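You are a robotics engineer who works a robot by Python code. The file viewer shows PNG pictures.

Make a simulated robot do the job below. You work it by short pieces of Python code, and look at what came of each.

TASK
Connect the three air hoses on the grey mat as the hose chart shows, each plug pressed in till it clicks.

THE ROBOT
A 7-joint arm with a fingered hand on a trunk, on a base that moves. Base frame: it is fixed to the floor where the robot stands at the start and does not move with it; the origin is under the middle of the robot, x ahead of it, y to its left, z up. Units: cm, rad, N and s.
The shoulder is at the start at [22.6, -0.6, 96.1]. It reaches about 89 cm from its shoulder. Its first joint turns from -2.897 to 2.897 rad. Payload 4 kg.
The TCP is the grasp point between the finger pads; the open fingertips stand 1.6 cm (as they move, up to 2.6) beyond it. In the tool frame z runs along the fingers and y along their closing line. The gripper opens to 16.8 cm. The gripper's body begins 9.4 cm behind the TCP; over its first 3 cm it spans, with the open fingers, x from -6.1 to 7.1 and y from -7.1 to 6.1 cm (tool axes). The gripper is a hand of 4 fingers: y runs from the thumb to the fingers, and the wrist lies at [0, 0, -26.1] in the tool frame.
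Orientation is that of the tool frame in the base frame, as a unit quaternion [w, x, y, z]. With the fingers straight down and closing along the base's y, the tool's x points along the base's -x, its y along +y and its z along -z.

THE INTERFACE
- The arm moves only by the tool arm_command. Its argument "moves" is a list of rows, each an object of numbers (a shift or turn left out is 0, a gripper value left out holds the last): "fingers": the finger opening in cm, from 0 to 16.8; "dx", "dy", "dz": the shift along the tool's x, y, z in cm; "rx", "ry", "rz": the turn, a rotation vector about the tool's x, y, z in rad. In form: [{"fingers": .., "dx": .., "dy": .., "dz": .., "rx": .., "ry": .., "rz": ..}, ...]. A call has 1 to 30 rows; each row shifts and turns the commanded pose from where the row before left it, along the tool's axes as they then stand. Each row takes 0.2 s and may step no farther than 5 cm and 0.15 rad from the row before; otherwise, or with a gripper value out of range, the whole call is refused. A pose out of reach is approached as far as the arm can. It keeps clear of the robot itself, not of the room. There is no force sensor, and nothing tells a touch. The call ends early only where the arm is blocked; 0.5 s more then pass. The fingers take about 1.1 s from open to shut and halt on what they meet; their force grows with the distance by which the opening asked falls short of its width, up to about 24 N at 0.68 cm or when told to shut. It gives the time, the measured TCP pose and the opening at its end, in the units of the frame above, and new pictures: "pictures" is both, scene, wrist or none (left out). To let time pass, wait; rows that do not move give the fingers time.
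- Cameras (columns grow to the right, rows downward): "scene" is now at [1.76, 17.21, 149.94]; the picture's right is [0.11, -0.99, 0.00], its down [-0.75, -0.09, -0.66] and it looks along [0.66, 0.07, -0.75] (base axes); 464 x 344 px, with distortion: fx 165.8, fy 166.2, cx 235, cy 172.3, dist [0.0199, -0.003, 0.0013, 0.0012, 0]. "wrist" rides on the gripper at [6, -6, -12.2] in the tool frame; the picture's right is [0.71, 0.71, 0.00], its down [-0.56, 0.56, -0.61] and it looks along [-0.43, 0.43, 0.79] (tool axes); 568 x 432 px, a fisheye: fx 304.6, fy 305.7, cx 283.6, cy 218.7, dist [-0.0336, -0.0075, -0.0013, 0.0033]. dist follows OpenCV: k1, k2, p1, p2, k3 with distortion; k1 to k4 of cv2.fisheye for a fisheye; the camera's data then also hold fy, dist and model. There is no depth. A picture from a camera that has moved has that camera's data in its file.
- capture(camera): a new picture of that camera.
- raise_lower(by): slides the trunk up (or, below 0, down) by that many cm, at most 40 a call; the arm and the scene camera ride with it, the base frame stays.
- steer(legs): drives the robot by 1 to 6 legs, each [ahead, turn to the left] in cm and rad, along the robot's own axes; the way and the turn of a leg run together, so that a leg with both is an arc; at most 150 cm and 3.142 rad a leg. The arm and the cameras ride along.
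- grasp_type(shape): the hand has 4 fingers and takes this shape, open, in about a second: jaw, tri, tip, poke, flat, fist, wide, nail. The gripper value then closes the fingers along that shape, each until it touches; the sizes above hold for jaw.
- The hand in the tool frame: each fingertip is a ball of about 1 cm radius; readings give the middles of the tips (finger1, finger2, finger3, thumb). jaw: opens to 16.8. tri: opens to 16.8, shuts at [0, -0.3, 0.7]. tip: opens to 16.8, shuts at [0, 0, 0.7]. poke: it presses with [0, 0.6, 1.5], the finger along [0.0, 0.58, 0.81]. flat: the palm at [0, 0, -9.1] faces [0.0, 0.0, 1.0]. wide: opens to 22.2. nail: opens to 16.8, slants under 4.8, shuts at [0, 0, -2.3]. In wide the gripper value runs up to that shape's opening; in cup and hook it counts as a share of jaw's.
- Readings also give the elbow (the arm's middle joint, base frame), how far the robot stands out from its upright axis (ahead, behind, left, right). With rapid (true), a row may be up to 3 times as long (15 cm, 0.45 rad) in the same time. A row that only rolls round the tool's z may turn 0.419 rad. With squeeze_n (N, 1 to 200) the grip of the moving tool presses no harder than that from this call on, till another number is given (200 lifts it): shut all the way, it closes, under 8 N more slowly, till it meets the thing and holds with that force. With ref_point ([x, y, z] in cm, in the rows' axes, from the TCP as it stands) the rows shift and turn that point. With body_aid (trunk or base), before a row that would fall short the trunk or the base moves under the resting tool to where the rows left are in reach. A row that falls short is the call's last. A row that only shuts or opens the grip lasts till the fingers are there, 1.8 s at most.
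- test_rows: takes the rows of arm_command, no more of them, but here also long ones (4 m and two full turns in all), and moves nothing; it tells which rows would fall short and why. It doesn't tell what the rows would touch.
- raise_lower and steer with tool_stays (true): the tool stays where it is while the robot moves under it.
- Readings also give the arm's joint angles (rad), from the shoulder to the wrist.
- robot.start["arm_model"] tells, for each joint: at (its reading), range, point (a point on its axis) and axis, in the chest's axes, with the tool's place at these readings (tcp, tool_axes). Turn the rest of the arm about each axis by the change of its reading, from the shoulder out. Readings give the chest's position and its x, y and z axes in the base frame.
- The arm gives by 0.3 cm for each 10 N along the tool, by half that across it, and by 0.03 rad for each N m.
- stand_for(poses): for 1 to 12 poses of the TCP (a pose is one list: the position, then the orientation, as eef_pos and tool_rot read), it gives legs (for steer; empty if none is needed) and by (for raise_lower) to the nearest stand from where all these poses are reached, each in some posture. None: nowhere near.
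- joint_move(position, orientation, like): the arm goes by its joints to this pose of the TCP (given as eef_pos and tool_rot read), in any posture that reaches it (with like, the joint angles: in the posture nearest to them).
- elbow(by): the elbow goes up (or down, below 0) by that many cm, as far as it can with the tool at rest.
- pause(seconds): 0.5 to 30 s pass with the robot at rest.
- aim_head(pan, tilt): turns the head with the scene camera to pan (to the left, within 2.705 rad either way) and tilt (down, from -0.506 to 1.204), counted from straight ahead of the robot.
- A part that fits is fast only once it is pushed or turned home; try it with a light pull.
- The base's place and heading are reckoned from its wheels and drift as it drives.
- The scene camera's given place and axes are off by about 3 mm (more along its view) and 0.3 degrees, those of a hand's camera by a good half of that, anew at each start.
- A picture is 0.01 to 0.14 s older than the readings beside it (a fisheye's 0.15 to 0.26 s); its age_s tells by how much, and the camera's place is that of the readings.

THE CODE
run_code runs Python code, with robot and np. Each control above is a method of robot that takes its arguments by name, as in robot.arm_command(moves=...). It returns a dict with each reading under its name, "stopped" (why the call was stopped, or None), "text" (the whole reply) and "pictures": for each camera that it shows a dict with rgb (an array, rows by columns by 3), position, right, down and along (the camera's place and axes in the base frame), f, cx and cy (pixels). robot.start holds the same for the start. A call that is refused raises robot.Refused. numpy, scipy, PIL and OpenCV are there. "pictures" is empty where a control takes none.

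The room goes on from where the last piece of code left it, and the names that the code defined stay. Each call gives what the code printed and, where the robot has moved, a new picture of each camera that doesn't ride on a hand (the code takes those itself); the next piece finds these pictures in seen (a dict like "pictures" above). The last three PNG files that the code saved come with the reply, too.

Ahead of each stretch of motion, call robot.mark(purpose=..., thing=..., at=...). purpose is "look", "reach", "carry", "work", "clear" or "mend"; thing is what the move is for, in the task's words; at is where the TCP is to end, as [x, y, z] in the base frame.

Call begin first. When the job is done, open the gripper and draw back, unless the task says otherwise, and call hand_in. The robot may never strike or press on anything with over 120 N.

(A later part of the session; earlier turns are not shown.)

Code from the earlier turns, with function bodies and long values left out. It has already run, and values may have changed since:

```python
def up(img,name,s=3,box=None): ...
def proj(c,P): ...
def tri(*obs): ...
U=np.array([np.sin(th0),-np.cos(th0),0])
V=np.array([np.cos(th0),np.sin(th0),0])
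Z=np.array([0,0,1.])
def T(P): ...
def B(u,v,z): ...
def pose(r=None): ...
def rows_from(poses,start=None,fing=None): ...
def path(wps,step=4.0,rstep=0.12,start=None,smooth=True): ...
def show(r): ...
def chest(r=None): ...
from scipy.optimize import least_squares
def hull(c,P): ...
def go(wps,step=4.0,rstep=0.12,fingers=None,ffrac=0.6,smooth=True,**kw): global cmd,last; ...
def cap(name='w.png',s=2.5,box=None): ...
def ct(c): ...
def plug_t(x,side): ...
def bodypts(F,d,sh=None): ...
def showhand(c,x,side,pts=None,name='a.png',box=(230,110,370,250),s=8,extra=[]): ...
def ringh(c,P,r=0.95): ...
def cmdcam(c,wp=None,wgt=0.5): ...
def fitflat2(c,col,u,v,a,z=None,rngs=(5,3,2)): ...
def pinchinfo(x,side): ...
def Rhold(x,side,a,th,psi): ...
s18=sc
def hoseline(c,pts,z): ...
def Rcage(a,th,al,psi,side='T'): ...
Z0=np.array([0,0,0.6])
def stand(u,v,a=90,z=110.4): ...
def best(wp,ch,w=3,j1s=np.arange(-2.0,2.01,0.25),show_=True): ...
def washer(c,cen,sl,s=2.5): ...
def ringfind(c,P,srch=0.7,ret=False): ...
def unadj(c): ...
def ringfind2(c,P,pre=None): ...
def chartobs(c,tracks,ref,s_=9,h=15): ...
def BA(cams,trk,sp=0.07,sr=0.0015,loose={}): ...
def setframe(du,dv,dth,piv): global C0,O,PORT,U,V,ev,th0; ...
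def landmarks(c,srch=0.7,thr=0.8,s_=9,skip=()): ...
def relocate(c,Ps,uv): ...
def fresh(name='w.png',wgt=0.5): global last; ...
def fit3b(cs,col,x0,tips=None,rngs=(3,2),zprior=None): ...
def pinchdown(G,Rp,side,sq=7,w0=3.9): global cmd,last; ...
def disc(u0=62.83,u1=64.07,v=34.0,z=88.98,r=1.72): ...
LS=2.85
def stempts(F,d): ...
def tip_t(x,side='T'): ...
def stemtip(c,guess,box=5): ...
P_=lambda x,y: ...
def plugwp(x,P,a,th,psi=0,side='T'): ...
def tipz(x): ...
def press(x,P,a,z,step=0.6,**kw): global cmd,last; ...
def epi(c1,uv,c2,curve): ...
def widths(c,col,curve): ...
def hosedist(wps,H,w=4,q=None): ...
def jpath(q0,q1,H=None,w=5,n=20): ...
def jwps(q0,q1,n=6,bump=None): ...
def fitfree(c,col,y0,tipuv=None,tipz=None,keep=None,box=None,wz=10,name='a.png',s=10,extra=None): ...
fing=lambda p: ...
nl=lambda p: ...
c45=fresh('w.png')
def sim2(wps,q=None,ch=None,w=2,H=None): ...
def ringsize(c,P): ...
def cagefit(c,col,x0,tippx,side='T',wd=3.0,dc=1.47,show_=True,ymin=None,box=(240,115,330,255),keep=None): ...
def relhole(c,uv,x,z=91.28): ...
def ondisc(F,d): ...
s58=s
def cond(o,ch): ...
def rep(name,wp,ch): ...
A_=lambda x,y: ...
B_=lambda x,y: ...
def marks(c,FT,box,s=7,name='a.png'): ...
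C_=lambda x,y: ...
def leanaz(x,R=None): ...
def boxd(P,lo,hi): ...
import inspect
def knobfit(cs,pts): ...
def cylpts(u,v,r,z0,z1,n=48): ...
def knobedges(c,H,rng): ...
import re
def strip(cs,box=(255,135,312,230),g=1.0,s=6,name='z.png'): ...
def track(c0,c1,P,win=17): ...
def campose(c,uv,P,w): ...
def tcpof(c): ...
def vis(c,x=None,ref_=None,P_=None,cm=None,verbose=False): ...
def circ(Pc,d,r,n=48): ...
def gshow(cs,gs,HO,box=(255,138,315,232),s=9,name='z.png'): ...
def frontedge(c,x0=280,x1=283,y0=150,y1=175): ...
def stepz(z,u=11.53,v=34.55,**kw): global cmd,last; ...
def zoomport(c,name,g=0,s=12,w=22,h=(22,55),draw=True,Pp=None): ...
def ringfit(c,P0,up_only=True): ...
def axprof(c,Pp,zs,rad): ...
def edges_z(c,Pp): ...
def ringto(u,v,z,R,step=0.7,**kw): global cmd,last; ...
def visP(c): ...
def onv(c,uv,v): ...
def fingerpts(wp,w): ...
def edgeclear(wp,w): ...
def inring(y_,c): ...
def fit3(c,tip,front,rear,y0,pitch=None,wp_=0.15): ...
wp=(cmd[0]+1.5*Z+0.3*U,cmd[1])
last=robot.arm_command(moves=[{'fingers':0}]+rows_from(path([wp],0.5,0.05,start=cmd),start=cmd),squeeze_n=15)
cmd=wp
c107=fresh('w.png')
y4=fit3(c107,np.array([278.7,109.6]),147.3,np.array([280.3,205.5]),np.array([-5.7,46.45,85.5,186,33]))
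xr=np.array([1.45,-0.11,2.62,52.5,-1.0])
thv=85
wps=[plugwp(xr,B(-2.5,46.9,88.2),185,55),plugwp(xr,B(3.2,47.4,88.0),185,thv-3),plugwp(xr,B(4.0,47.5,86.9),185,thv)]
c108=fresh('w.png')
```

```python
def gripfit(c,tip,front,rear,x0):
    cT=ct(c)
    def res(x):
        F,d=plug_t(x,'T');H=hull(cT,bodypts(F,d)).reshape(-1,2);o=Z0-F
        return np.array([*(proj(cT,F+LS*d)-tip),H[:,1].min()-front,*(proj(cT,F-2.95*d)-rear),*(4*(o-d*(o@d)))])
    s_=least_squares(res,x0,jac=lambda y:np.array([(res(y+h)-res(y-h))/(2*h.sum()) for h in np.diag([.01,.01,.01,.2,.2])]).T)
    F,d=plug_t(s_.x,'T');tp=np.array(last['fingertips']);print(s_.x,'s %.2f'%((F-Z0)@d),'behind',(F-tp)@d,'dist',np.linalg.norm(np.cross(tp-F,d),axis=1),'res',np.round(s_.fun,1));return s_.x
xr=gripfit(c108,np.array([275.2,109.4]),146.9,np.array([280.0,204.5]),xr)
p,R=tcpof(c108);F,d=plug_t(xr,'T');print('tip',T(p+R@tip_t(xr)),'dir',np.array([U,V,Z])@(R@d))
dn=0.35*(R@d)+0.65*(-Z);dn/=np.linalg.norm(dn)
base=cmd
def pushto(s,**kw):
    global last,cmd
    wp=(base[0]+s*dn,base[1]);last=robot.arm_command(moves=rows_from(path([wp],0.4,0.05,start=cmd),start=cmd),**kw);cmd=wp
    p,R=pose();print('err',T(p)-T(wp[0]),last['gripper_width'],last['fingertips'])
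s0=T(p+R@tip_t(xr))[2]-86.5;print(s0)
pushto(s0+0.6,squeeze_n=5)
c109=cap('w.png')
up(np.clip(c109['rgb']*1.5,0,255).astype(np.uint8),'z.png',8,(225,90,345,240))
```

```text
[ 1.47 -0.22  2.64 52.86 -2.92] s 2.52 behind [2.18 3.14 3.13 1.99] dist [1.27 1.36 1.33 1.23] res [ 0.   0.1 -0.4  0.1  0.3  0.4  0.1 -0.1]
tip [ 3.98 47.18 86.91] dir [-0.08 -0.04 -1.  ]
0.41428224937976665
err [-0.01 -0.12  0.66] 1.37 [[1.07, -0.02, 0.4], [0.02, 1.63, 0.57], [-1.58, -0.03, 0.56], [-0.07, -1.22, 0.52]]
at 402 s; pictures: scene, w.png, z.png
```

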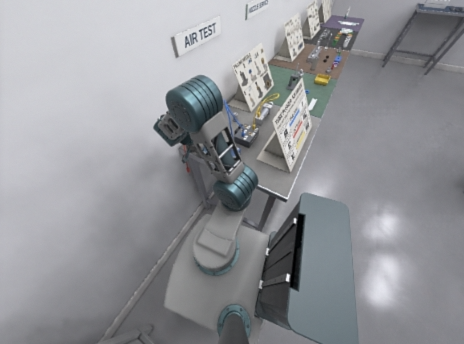

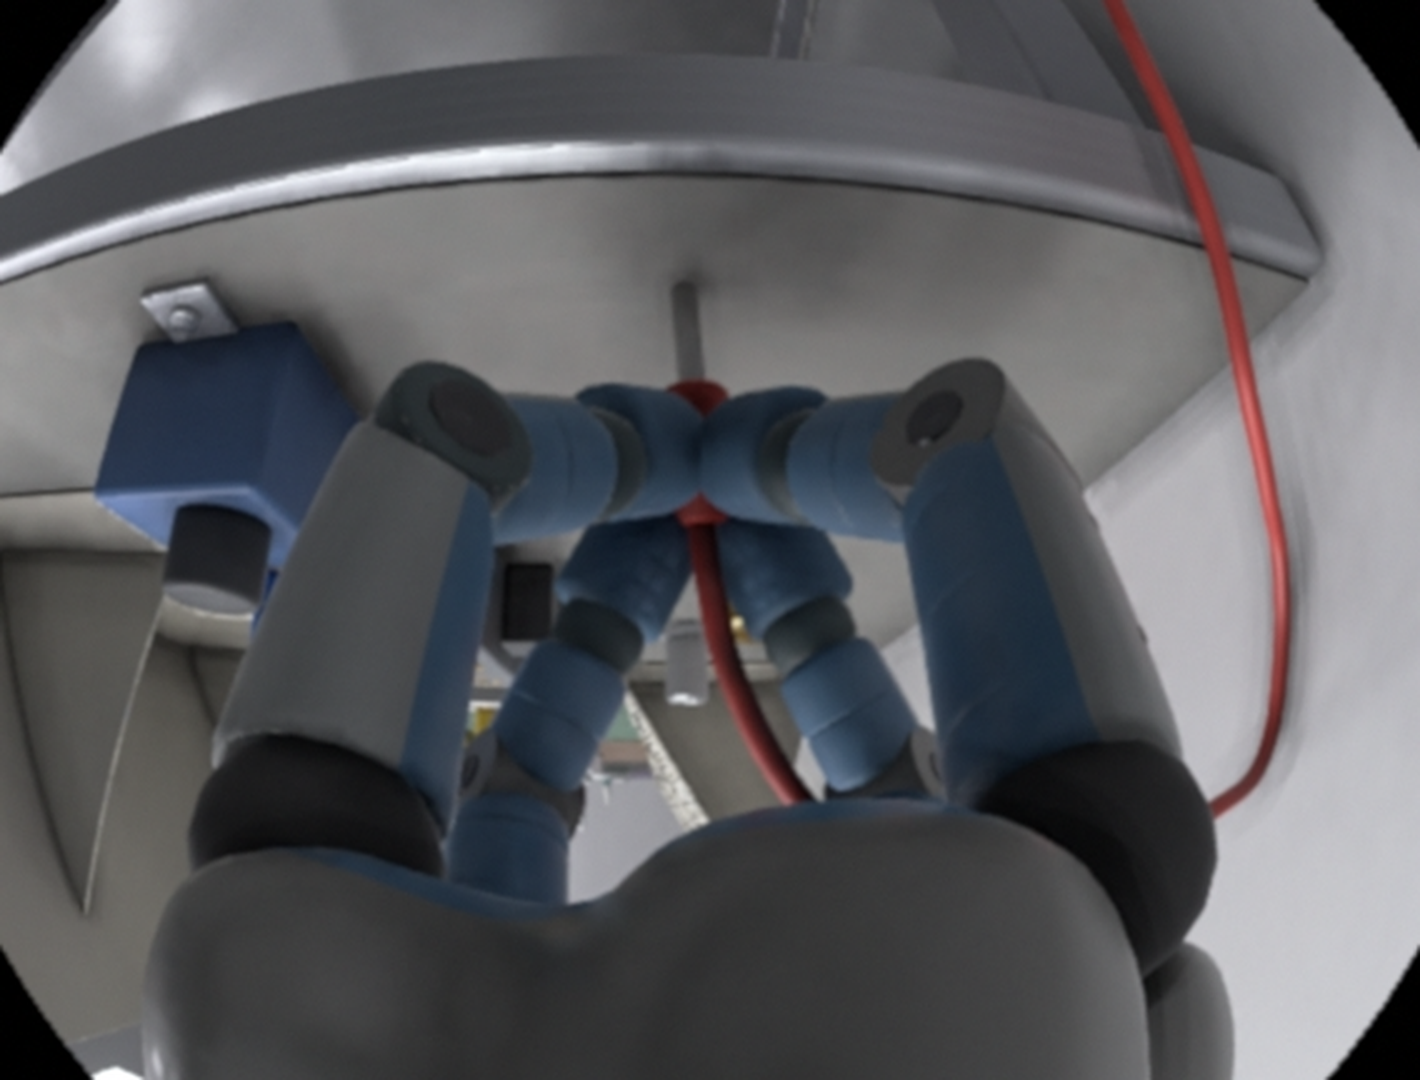

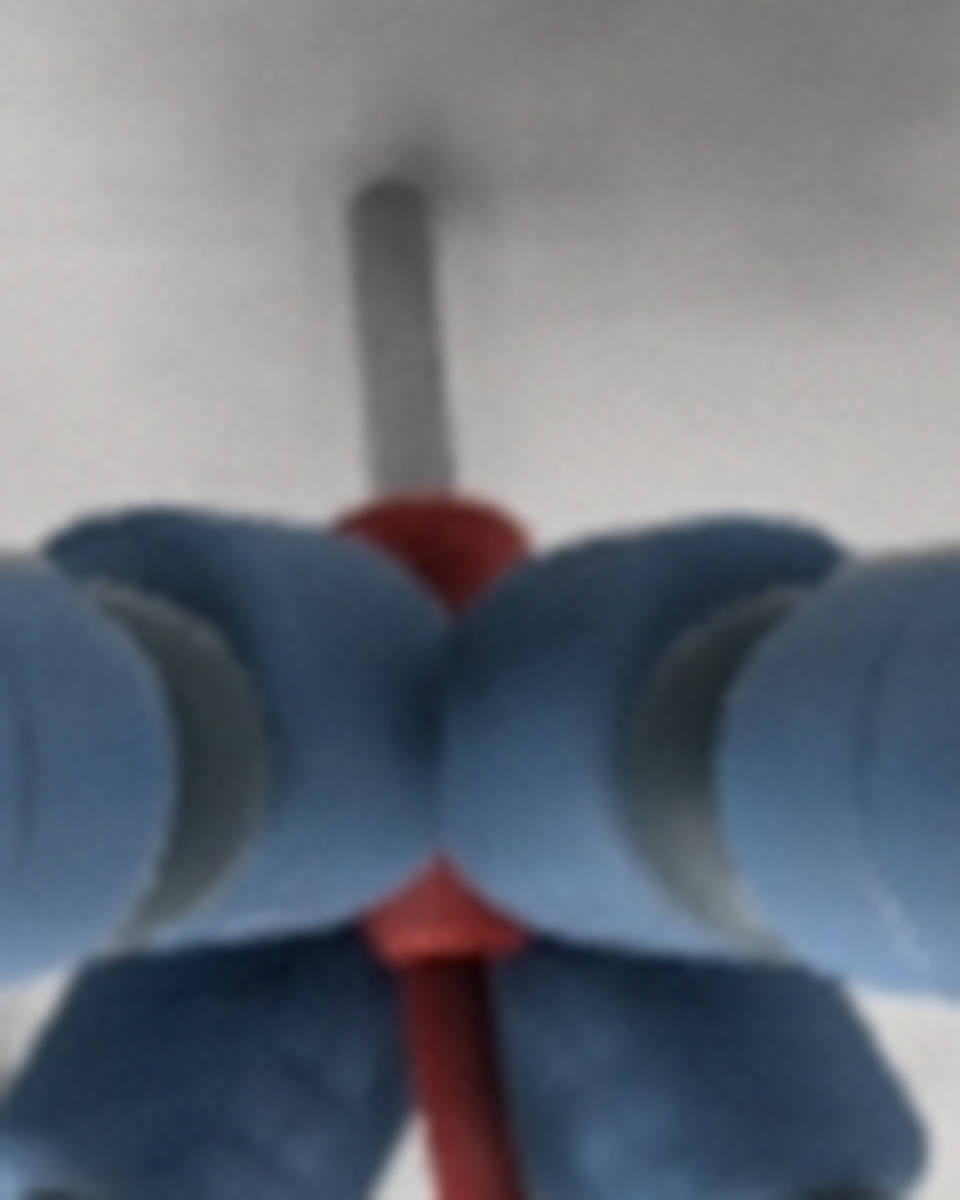

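```python
last=robot.arm_command(moves=[{'fingers':1.8}]);print(last['gripper_width'],last['fingertips'])
c110=cap('w.png');p,R=pose();print('err',T(p)-T(cmd[0]))
up(np.clip(c110['rgb']*1.5,0,255).astype(np.uint8),'z.png',8,(225,90,345,240))
```

```text
1.82 [[1.85, -0.06, 0.73], [-0.01, 1.84, 0.75], [-1.92, 0.0, 0.69], [-0.01, -1.91, 0.75]]
err [-0.05 -0.11 -0.11]
at 403 s; pictures: scene, w.png, z.png
```

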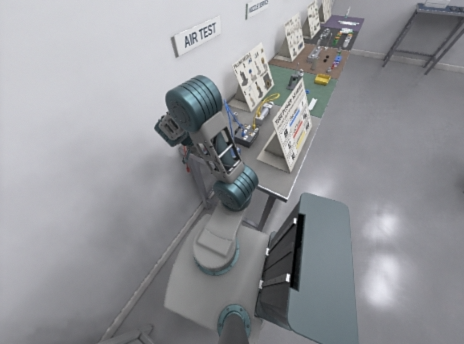

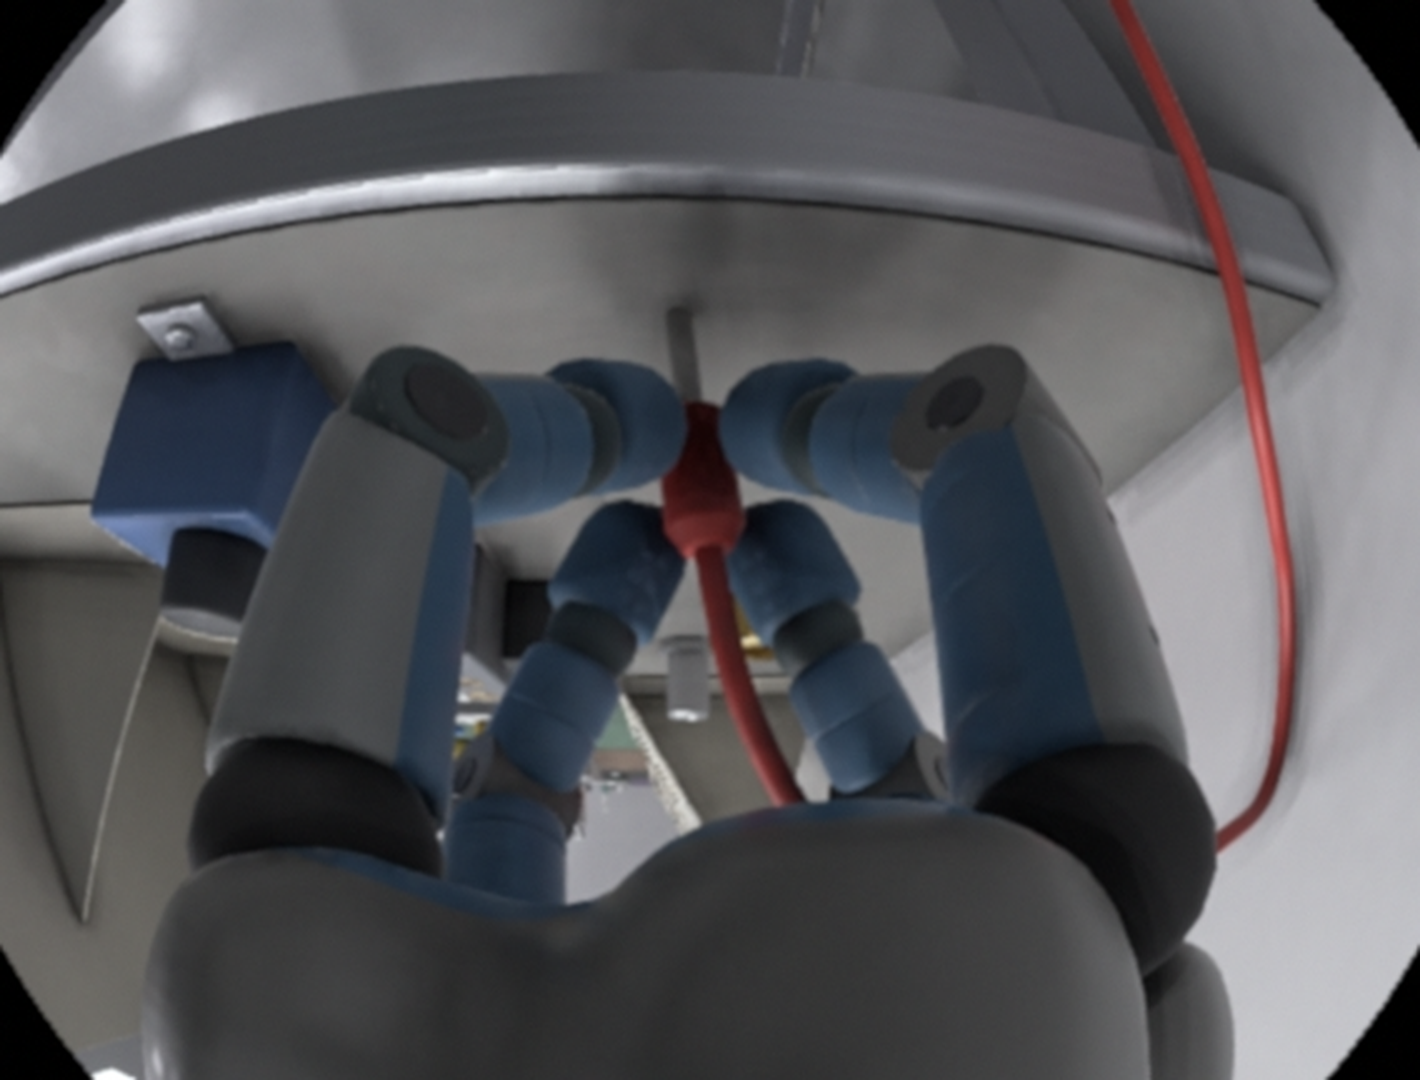

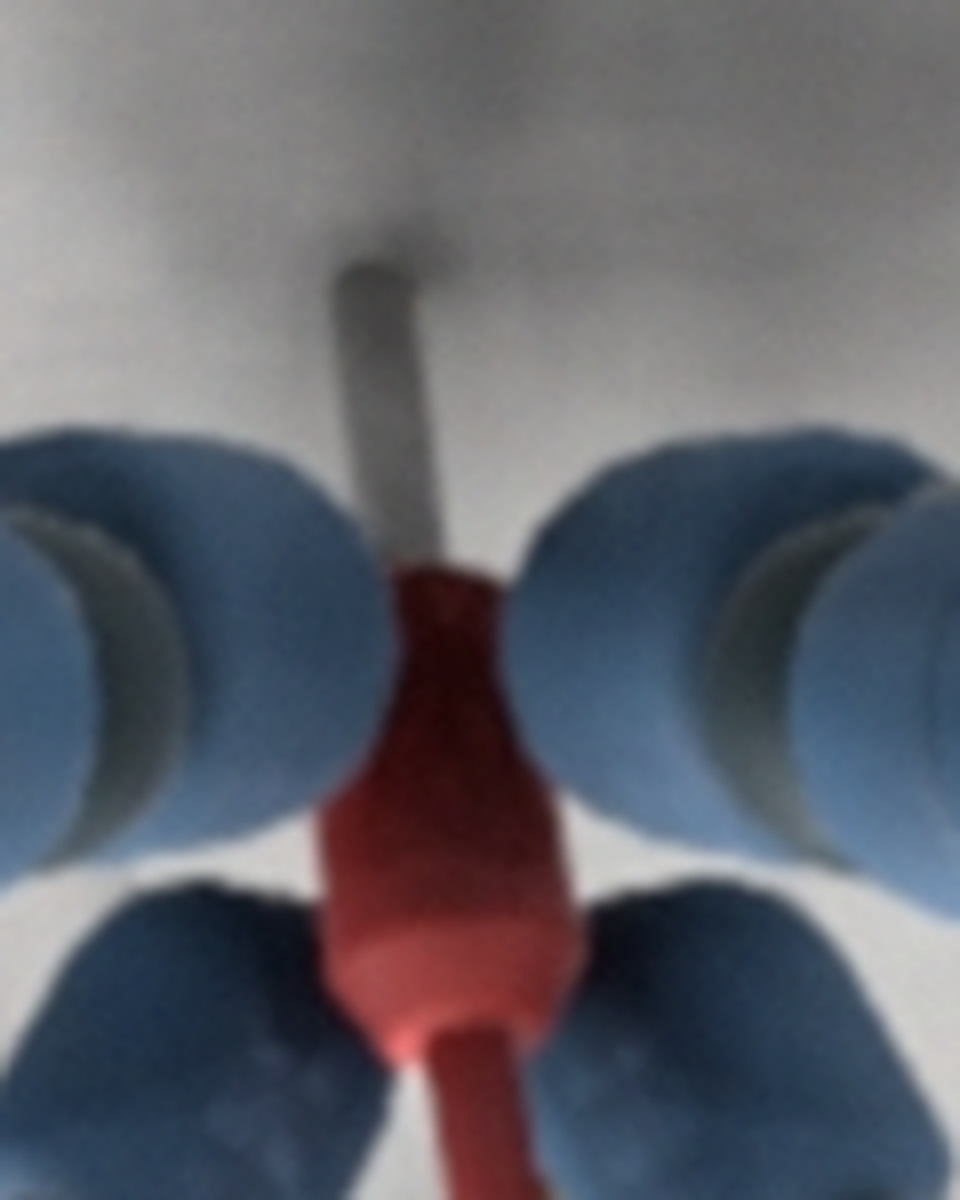

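```python
xr=gripfit(c110,np.array([271.0,122.3]),160.0,np.array([283.3,219.5]),np.array([0.9,-0.3,2.0,54,-6]))
sb=(plug_t(xr,'T')[0]-Z0)@plug_t(xr,'T')[1]
mv=[]
if sb<1.65:
    wp=(cmd[0]-(1.72-sb)*dn,cmd[1]);mv=rows_from([wp],start=cmd);cmd=wp
last=robot.arm_command(moves=mv+[{'fingers':0}],squeeze_n=12);print(last['gripper_width'],last['fingertips'])
wp=(cmd[0]+1.2*Z,cmd[1]);last=robot.arm_command(moves=rows_from(path([wp],0.6,0.05,start=cmd),start=cmd),squeeze_n=18);cmd=wp
c111=fresh('w.png');print(last['gripper_width'],last['fingertips'])
up(np.clip(c111['rgb']*1.5,0,255).astype(np.uint8),'z.png',8,(225,90,345,240))
```

```text
[ 0.97 -0.26  2.   55.03 -6.82] s 1.73 behind [1.   2.5  2.26 0.68] dist [1.76 1.71 1.8  1.57] res [ 0.   0.  -0.   0.   0.   0.2  0.1 -0. ]
1.2 [[1.47, -0.02, 0.69], [0.05, 1.6, 0.73], [-1.44, -0.01, 0.66], [-0.03, -1.52, 0.62]]
1.09 [[1.41, -0.01, 0.75], [0.0, 1.52, 0.7], [-1.44, -0.01, 0.66], [-0.04, -1.53, 0.55]]
at 406 s; pictures: scene, w.png, z.png
```

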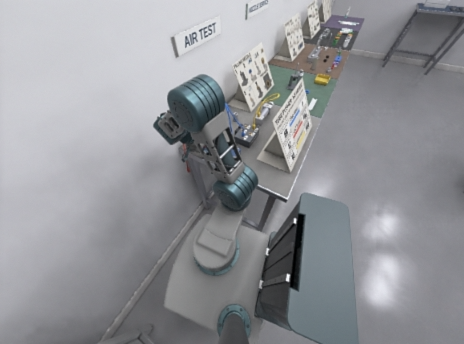

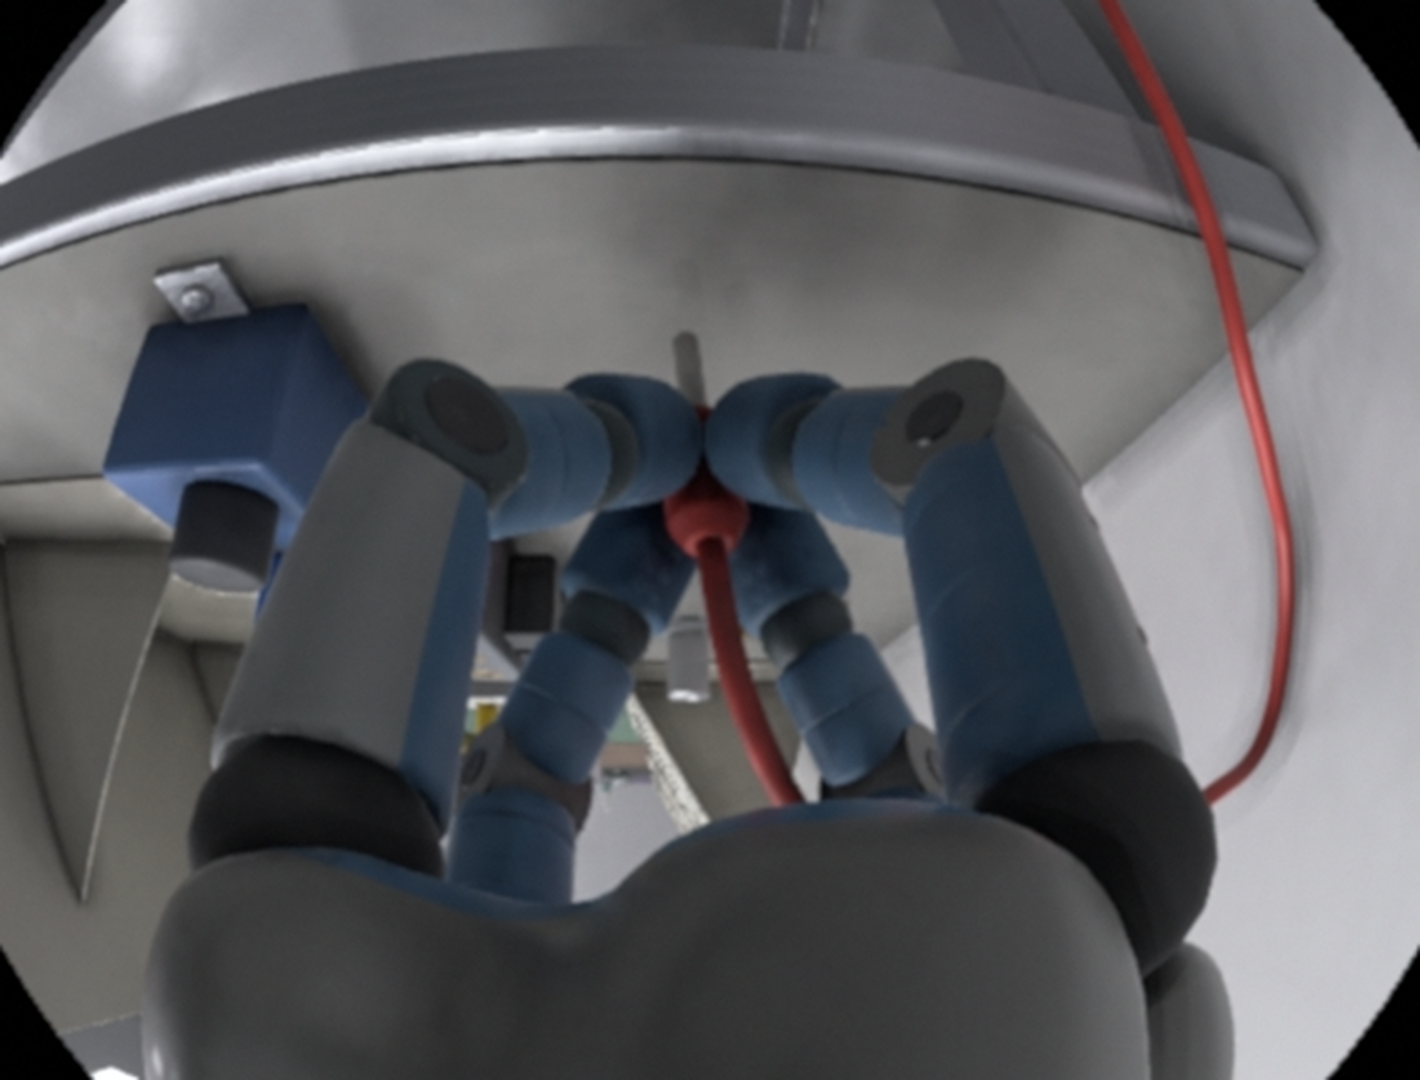

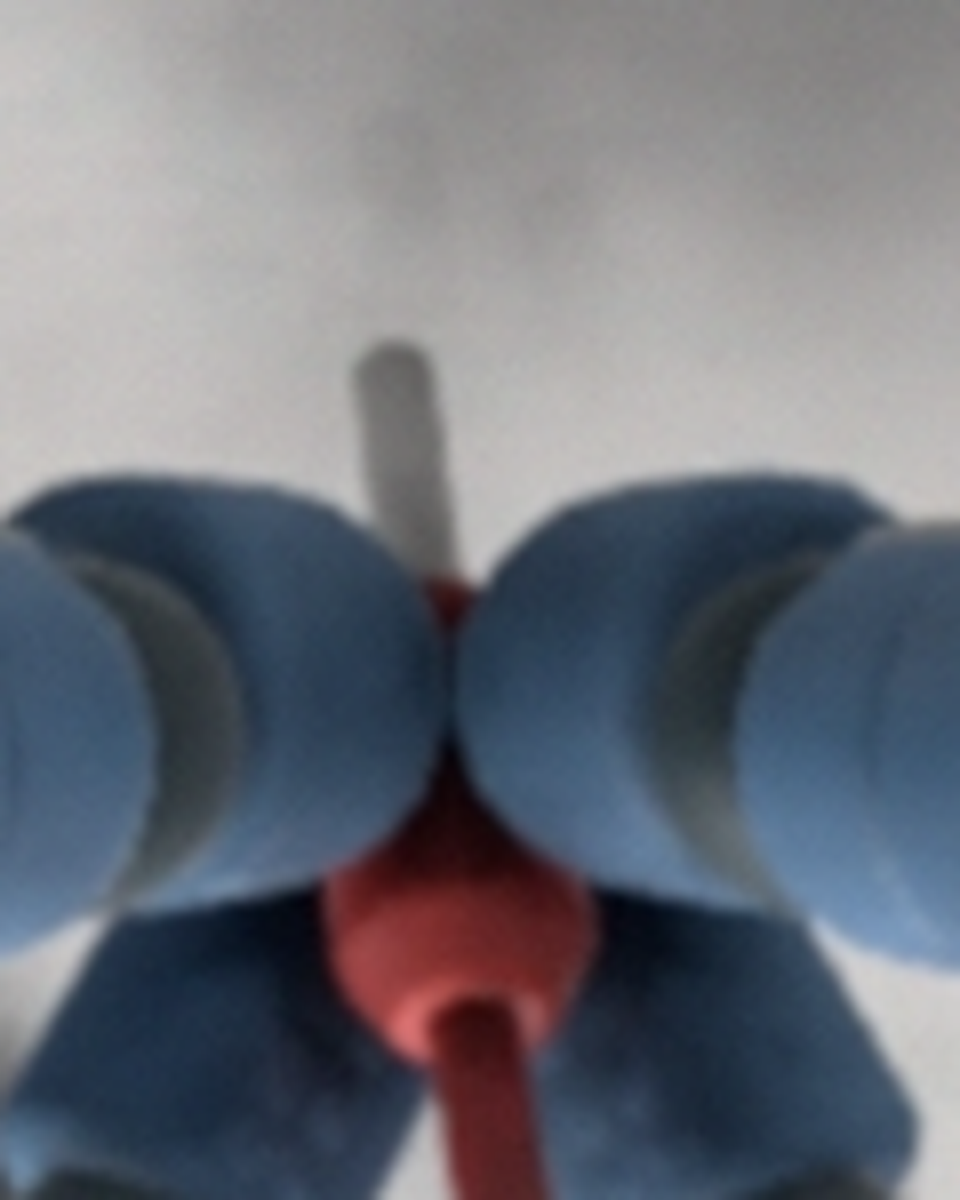

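```python
xr=cagefit(c111,'r',[0.65,-0.15,2.1,70,-6],(273.8,132.3),dc=1.42,ymin=196,wd=5,show_=False)
print(T(chest()[0]),T(np.zeros(3)),last.get('base'),[k for k in last if k not in('text','pictures')])
wps=[plugwp(xr,B(-3,46,95),188,85),plugwp(xr,B(-11,43,104),195,72),plugwp(xr,B(-13,42,112),200,60)]
q=sim2(wps,w=2,H=[[(11.65,34.45,91.3),(11.65,34.45,99),(12,42,112),(18,42,112),(22,35,99)]])
```

```text
x [ 0.6  -0.19  2.19 69.05 -5.71 -1.01  1.43] dist [1.39 1.48 1.4  1.46] behind front [1.31 2.11 1.91 1.27] tip [ 0.8  -1.48  4.84] res 0.1334557381531121
[-33.13   9.25 110.22] [ 61.18 -51.04   0.  ] None ['stopped', 'time_s', 'eef_pos', 'tool_rot', 'gripper_width', 'shape', 'fingertips', 'joint angles', 'elbow', 'trunk travel left (down, up)', 'robot x, y, heading', 'stands out', 'chest position', 'chest axes', 'head pan, tilt']
[ -2.8  46.1 100.1] q [ 1.67 -1.34 -0.    2.12  0.45  0.89  0.4 ] err 0.00 marg 0.35 sv 12.1 dq 0.08 [(5.5, 'table', 'dist'), (6.9, 'reg', 'dist'), (8.4, 'hose', 'prox')]
[ -9.7  43.4 108.9] q [ 1.67 -1.33 -0.19  1.95  0.27  1.35  0.37] err 0.02 marg 0.46 sv 5.0 dq 0.08 [(11.5, 'reg', 'dist'), (11.6, 'hose', 'prox'), (14.6, 'table', 'dist')]
[-10.8  42.8 116.5] q [ 1.51 -0.66 -0.08  1.7  -1.44  1.5   1.48] err 4.25 marg 0.03 sv 0.5 dq 1.30 [(16.5, 'wall', 'J6'), (16.7, 'hose', 'prox'), (16.8, 'table', 'link1')]
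at 406 s; pictures: none, as the robot has not moved
```

```python
wps=[plugwp(xr,B(-2,46.5,94),188,88),plugwp(xr,B(-14,43,100),205,92)]
robot.mark(purpose='carry',thing='red hose to the pusher port PULL',at=[float(v) for v in plugwp(xr,B(57.28,34.4,93.5),200,90)[0]])
q=sim2(wps,w=2)
go(wps,step=2.0,rstep=0.08)
last=robot.pause(seconds=1.0)
c112=cap('w.png')
s69=robot.capture(camera='scene')['pictures']['scene'];up(s69['rgb'],'s.png',5,(110,60,330,260))
```

```text
[-2.  46.5 99.1] q [ 1.66 -1.36  0.02  2.15  0.5   0.82  0.41] err 0.02 marg 0.35 sv 12.1 dq 0.08 [(5.5, 'table', 'dist'), (6.9, 'reg', 'dist'), (13.2, 'legs', 'dist')]
[-14.4  42.9 105.1] q [ 1.52 -1.92 -0.35  2.34  0.9   1.04  0.39] err 0.00 marg 0.23 sv 9.3 dq 0.09 [(10.7, 'reg', 'dist'), (12.9, 'table', 'dist'), (14.6, 'wall', 'prox')]
t 409.1 stopped None tcp [ 55.69 106.7  105.07] T [-14.29  42.71 105.07] w 1.06 q [1.634, -1.977, -0.29, 2.292, 0.845, 1.012, 0.396] elbowT [-15.51  13.64 136.51] trunk [-58.8, 0.2]
  errT [ 0.08 -0.14 -0.04] [ 6. -3. -2.] tips [[1.41, -0.01, 0.75], [0.0, 1.52, 0.7], [-1.32, 0.02, 0.7], [-0.04, -1.53, 0.55]]
at 412 s; pictures: scene, w.png, s.png
```

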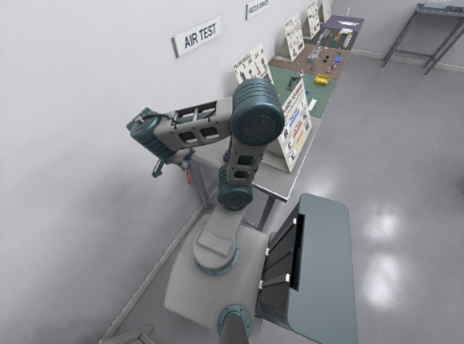

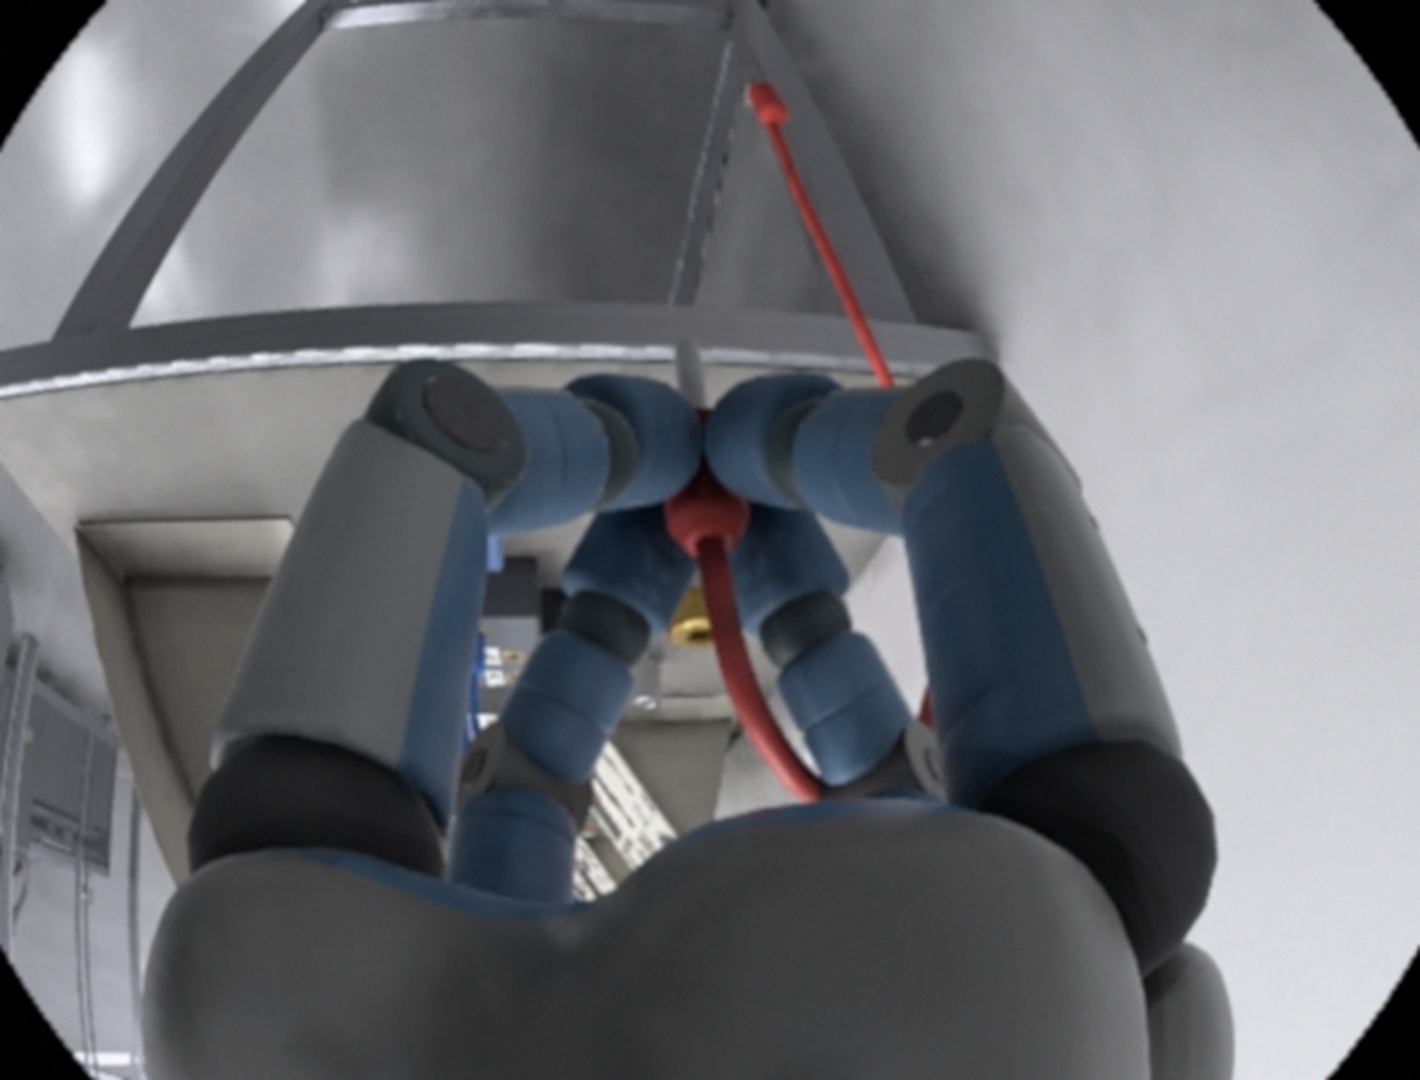

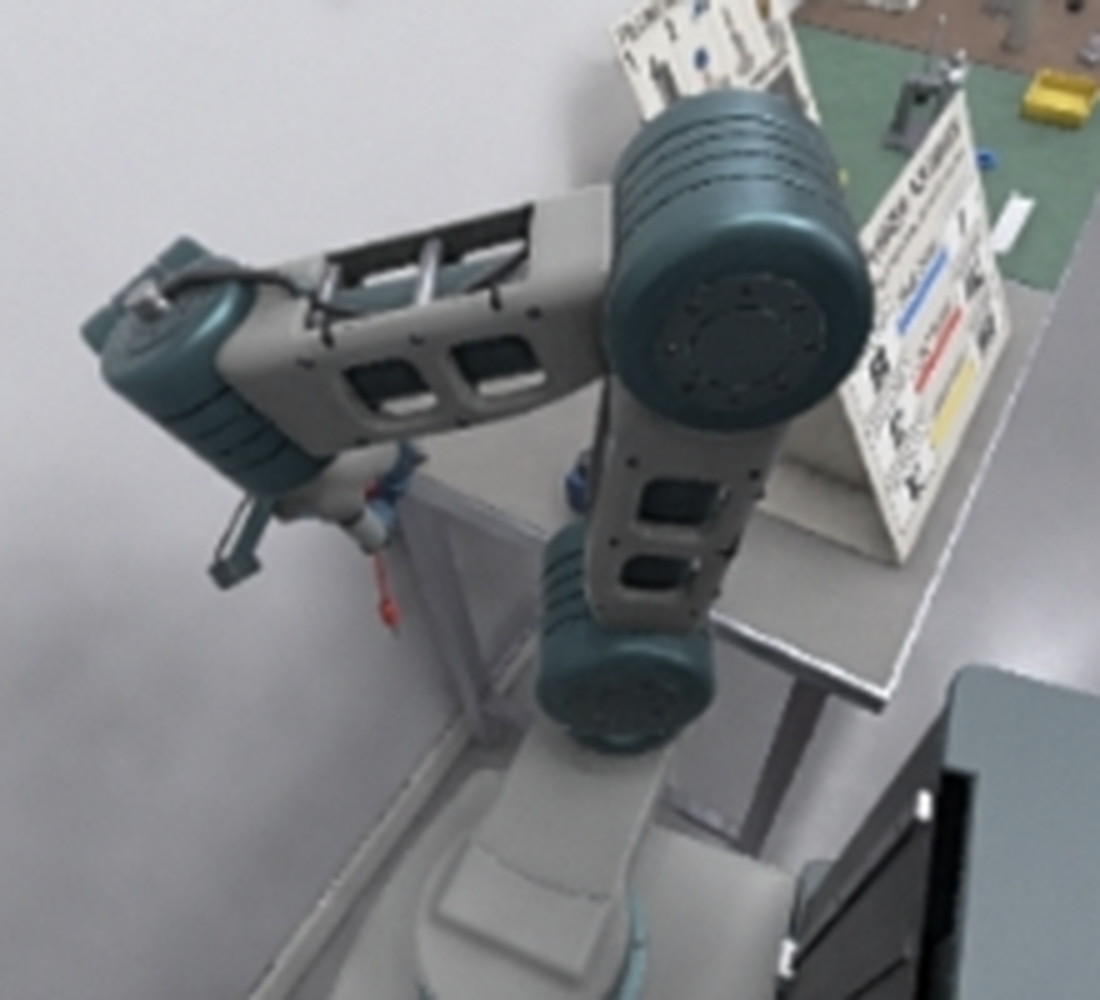

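```python
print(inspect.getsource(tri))
X=tri([(c112,np.array([307,41.])),(s69,np.array([110+388/5,60+612/5]))]) if 'obs' in inspect.getsource(tri) or True else None
print(X, T(X[0]) if isinstance(X,tuple) else T(X))
print(last['robot x, y, heading'],last['stands out'],last['chest position'],last['chest axes'])
```

```text
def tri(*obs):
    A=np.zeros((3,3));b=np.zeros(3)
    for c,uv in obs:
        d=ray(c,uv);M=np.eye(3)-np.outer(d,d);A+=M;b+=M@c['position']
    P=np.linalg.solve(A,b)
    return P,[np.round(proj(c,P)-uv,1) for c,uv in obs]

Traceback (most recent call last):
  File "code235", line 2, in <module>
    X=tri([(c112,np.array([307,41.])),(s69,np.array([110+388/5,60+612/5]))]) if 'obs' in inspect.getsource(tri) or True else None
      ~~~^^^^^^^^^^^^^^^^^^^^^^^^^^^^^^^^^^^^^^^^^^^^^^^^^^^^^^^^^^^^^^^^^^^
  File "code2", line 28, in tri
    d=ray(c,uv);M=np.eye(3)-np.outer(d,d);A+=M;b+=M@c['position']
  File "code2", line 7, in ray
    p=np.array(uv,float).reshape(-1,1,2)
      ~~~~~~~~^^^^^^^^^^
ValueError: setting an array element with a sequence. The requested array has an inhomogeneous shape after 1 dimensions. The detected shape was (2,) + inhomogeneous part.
at 412 s; pictures: none, as the robot has not moved
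```

```python
X,e=tri((c112,np.array([307,41.])),(s69,np.array([110+388/5-.5,60+612/5-.5])));print(T(X),e)
print(last['robot x, y, heading'],last['stands out'],last['chest position'],last['chest axes'])
bx,by,bh=last['robot x, y, heading'];print(T(np.array([bx,by,0])),np.degrees(bh-np.arctan2(U[1],U[0])))
def rel(Pb):
    d=Pb[:2]-np.array([bx,by]);return np.array([d@[np.cos(bh),np.sin(bh)],-(d@[-np.sin(bh),np.cos(bh)]),Pb[2]])
print('ahead,right: tcp',rel(pose()[0]),'free end',rel(X))
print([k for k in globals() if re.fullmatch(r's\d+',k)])
```

```text
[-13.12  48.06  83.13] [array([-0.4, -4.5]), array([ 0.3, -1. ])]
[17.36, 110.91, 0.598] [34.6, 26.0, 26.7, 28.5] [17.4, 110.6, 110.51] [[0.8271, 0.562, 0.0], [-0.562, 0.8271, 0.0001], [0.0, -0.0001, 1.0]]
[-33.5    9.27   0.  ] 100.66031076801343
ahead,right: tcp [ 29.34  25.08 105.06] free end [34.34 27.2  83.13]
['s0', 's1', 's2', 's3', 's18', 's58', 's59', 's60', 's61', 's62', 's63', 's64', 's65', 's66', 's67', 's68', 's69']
at 412 s; pictures: none, as the robot has not moved
```

```python
up(s18['rgb'],'z1.png',3);up(s58['rgb'],'z2.png',3)
up(c45['rgb'],'z3.png',2)
for s_n in ('s18','s58'): print(s_n,T(globals()[s_n]['position']))
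```

```text
s18 [ 49.31 -28.92 155.81]
s58 [ 24.   -29.61 155.87]
at 412 s; pictures: z1.png, z2.png, z3.png
```

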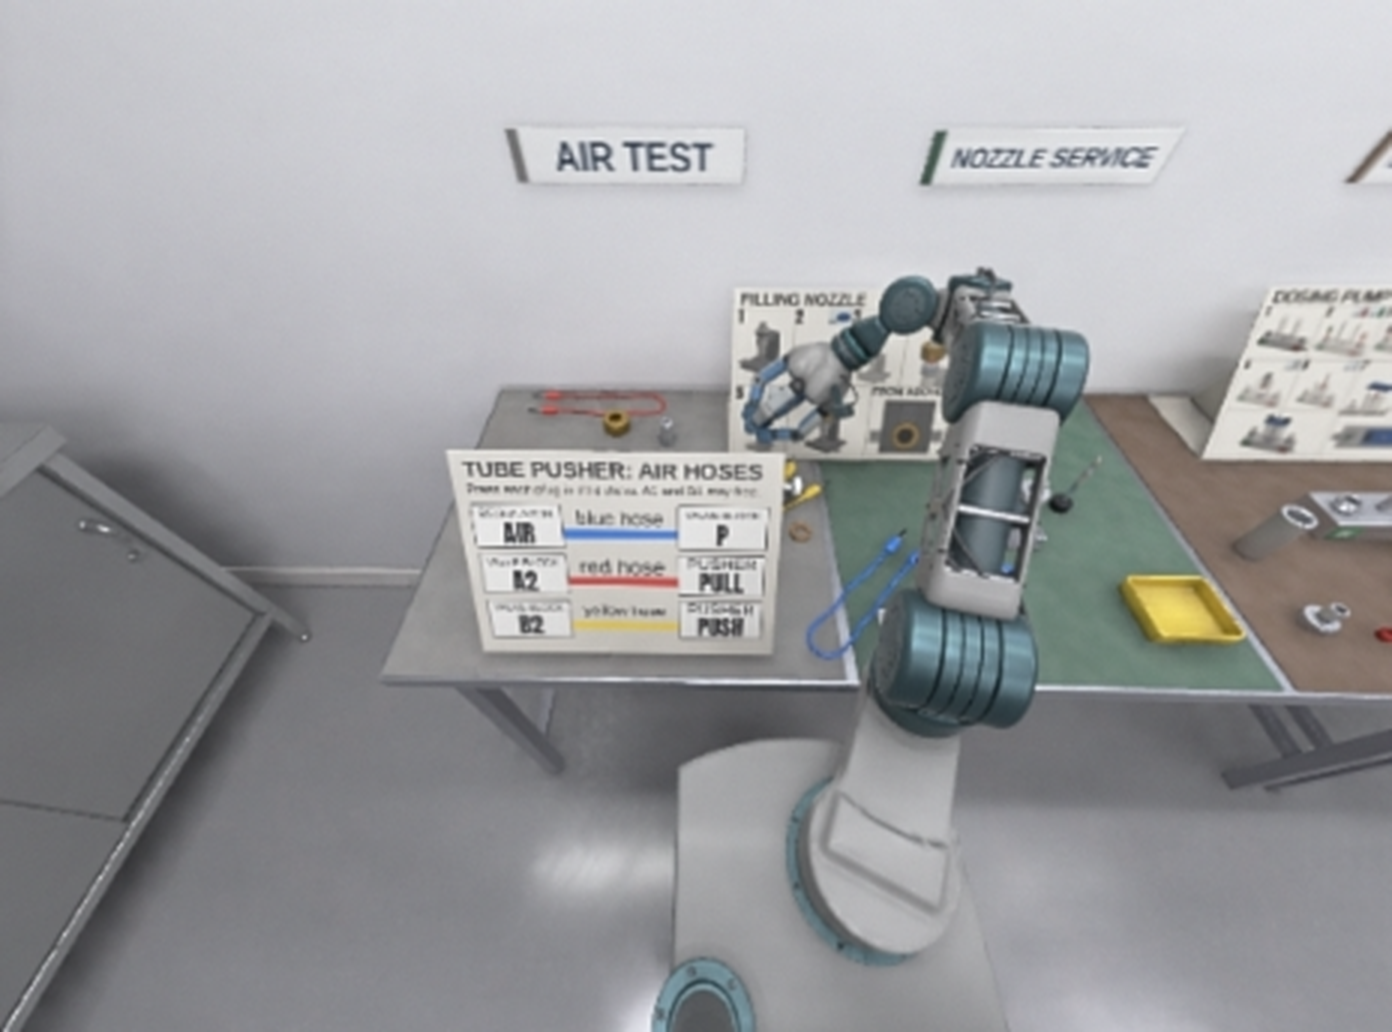

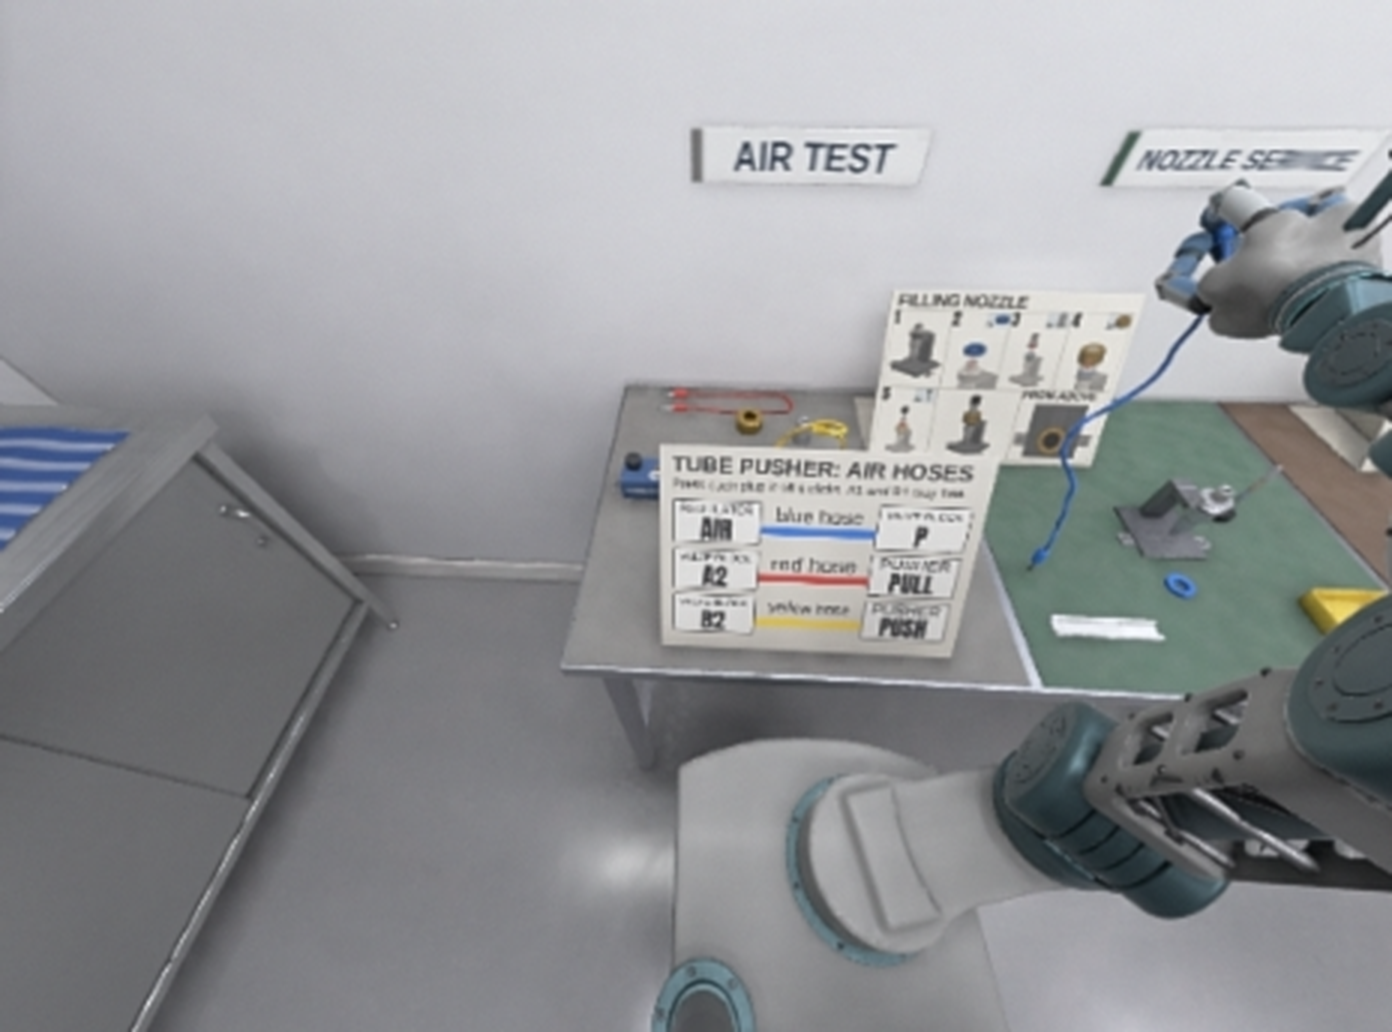

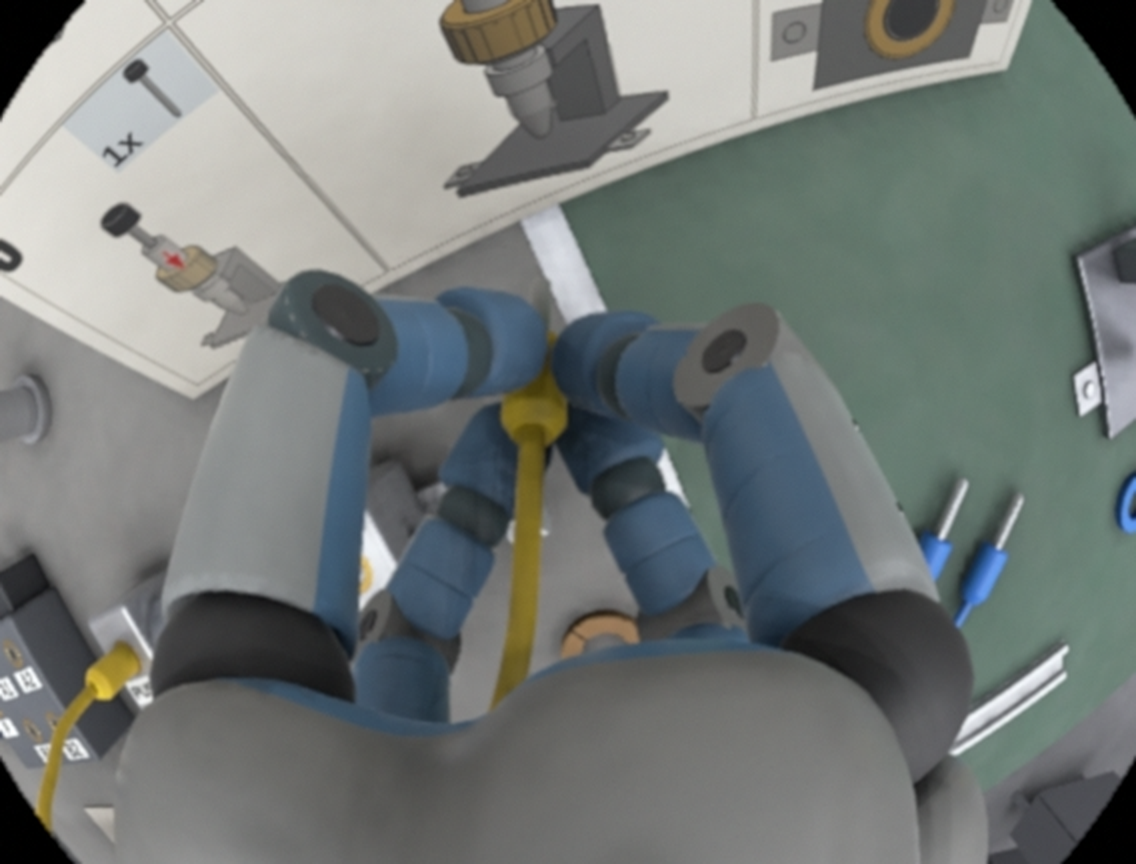

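```python
q0=np.array(last['joint angles'])
def robpt(ah,rt,z): return np.array([bx+ah*np.cos(bh)+rt*np.sin(bh),by+ah*np.sin(bh)-rt*np.cos(bh),z])
for a_,th_ in ((215,110),(235,110),(250,110),(235,120),(250,120),(235,130)):
    print(a_,th_)
    Rh=Rhold(xr,'T',a_,th_,0)
    sim2([(robpt(33,23,123),Rh)],w=2)
```

```text
215 110
[-17.  46. 123.] q [ 1.89 -2.36 -0.09  1.68  1.43  0.87 -0.37] err 5.44 marg 0.00 sv 6.0 dq 0.21 [(15.1, 'wall', 'prox'), (17.0, 'table', 'link1'), (21.2, 'reg', 'dist')]
235 110
[-17.  46. 123.] q [ 1.72 -2.31 -0.29  1.76  1.45  0.89 -0.63] err 2.54 marg 0.01 sv 6.4 dq 0.10 [(15.4, 'wall', 'prox'), (17.0, 'table', 'link1'), (21.2, 'reg', 'dist')]
250 110
[-17.  46. 123.] q [ 1.62 -2.35 -0.5   1.89  1.46  0.89 -0.78] err 0.66 marg 0.01 sv 7.4 dq 0.15 [(17.0, 'table', 'link1'), (17.1, 'wall', 'prox'), (21.0, 'reg', 'dist')]
235 120
[-17.  46. 123.] q [ 1.69 -2.35 -0.37  1.94  1.4   0.73 -0.48] err 4.48 marg 0.01 sv 8.2 dq 0.11 [(14.7, 'wall', 'dist'), (17.0, 'table', 'link1'), (21.1, 'reg', 'dist')]
250 120
[-17.  46. 123.] q [ 1.53 -2.35 -0.62  2.05  1.46  0.75 -0.69] err 3.39 marg 0.00 sv 7.0 dq 0.22 [(15.5, 'wall', 'dist'), (17.0, 'table', 'link1'), (21.0, 'reg', 'dist')]
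235 130
[-17.  46. 123.] q [ 1.6  -2.33 -0.43  2.12  1.42  0.57 -0.36] err 6.71 marg 0.02 sv 9.2 dq 0.14 [(13.1, 'wall', 'dist'), (17.1, 'table', 'link1'), (21.0, 'reg', 'dist')]
at 412 s; pictures: none, as the robot has not moved
```

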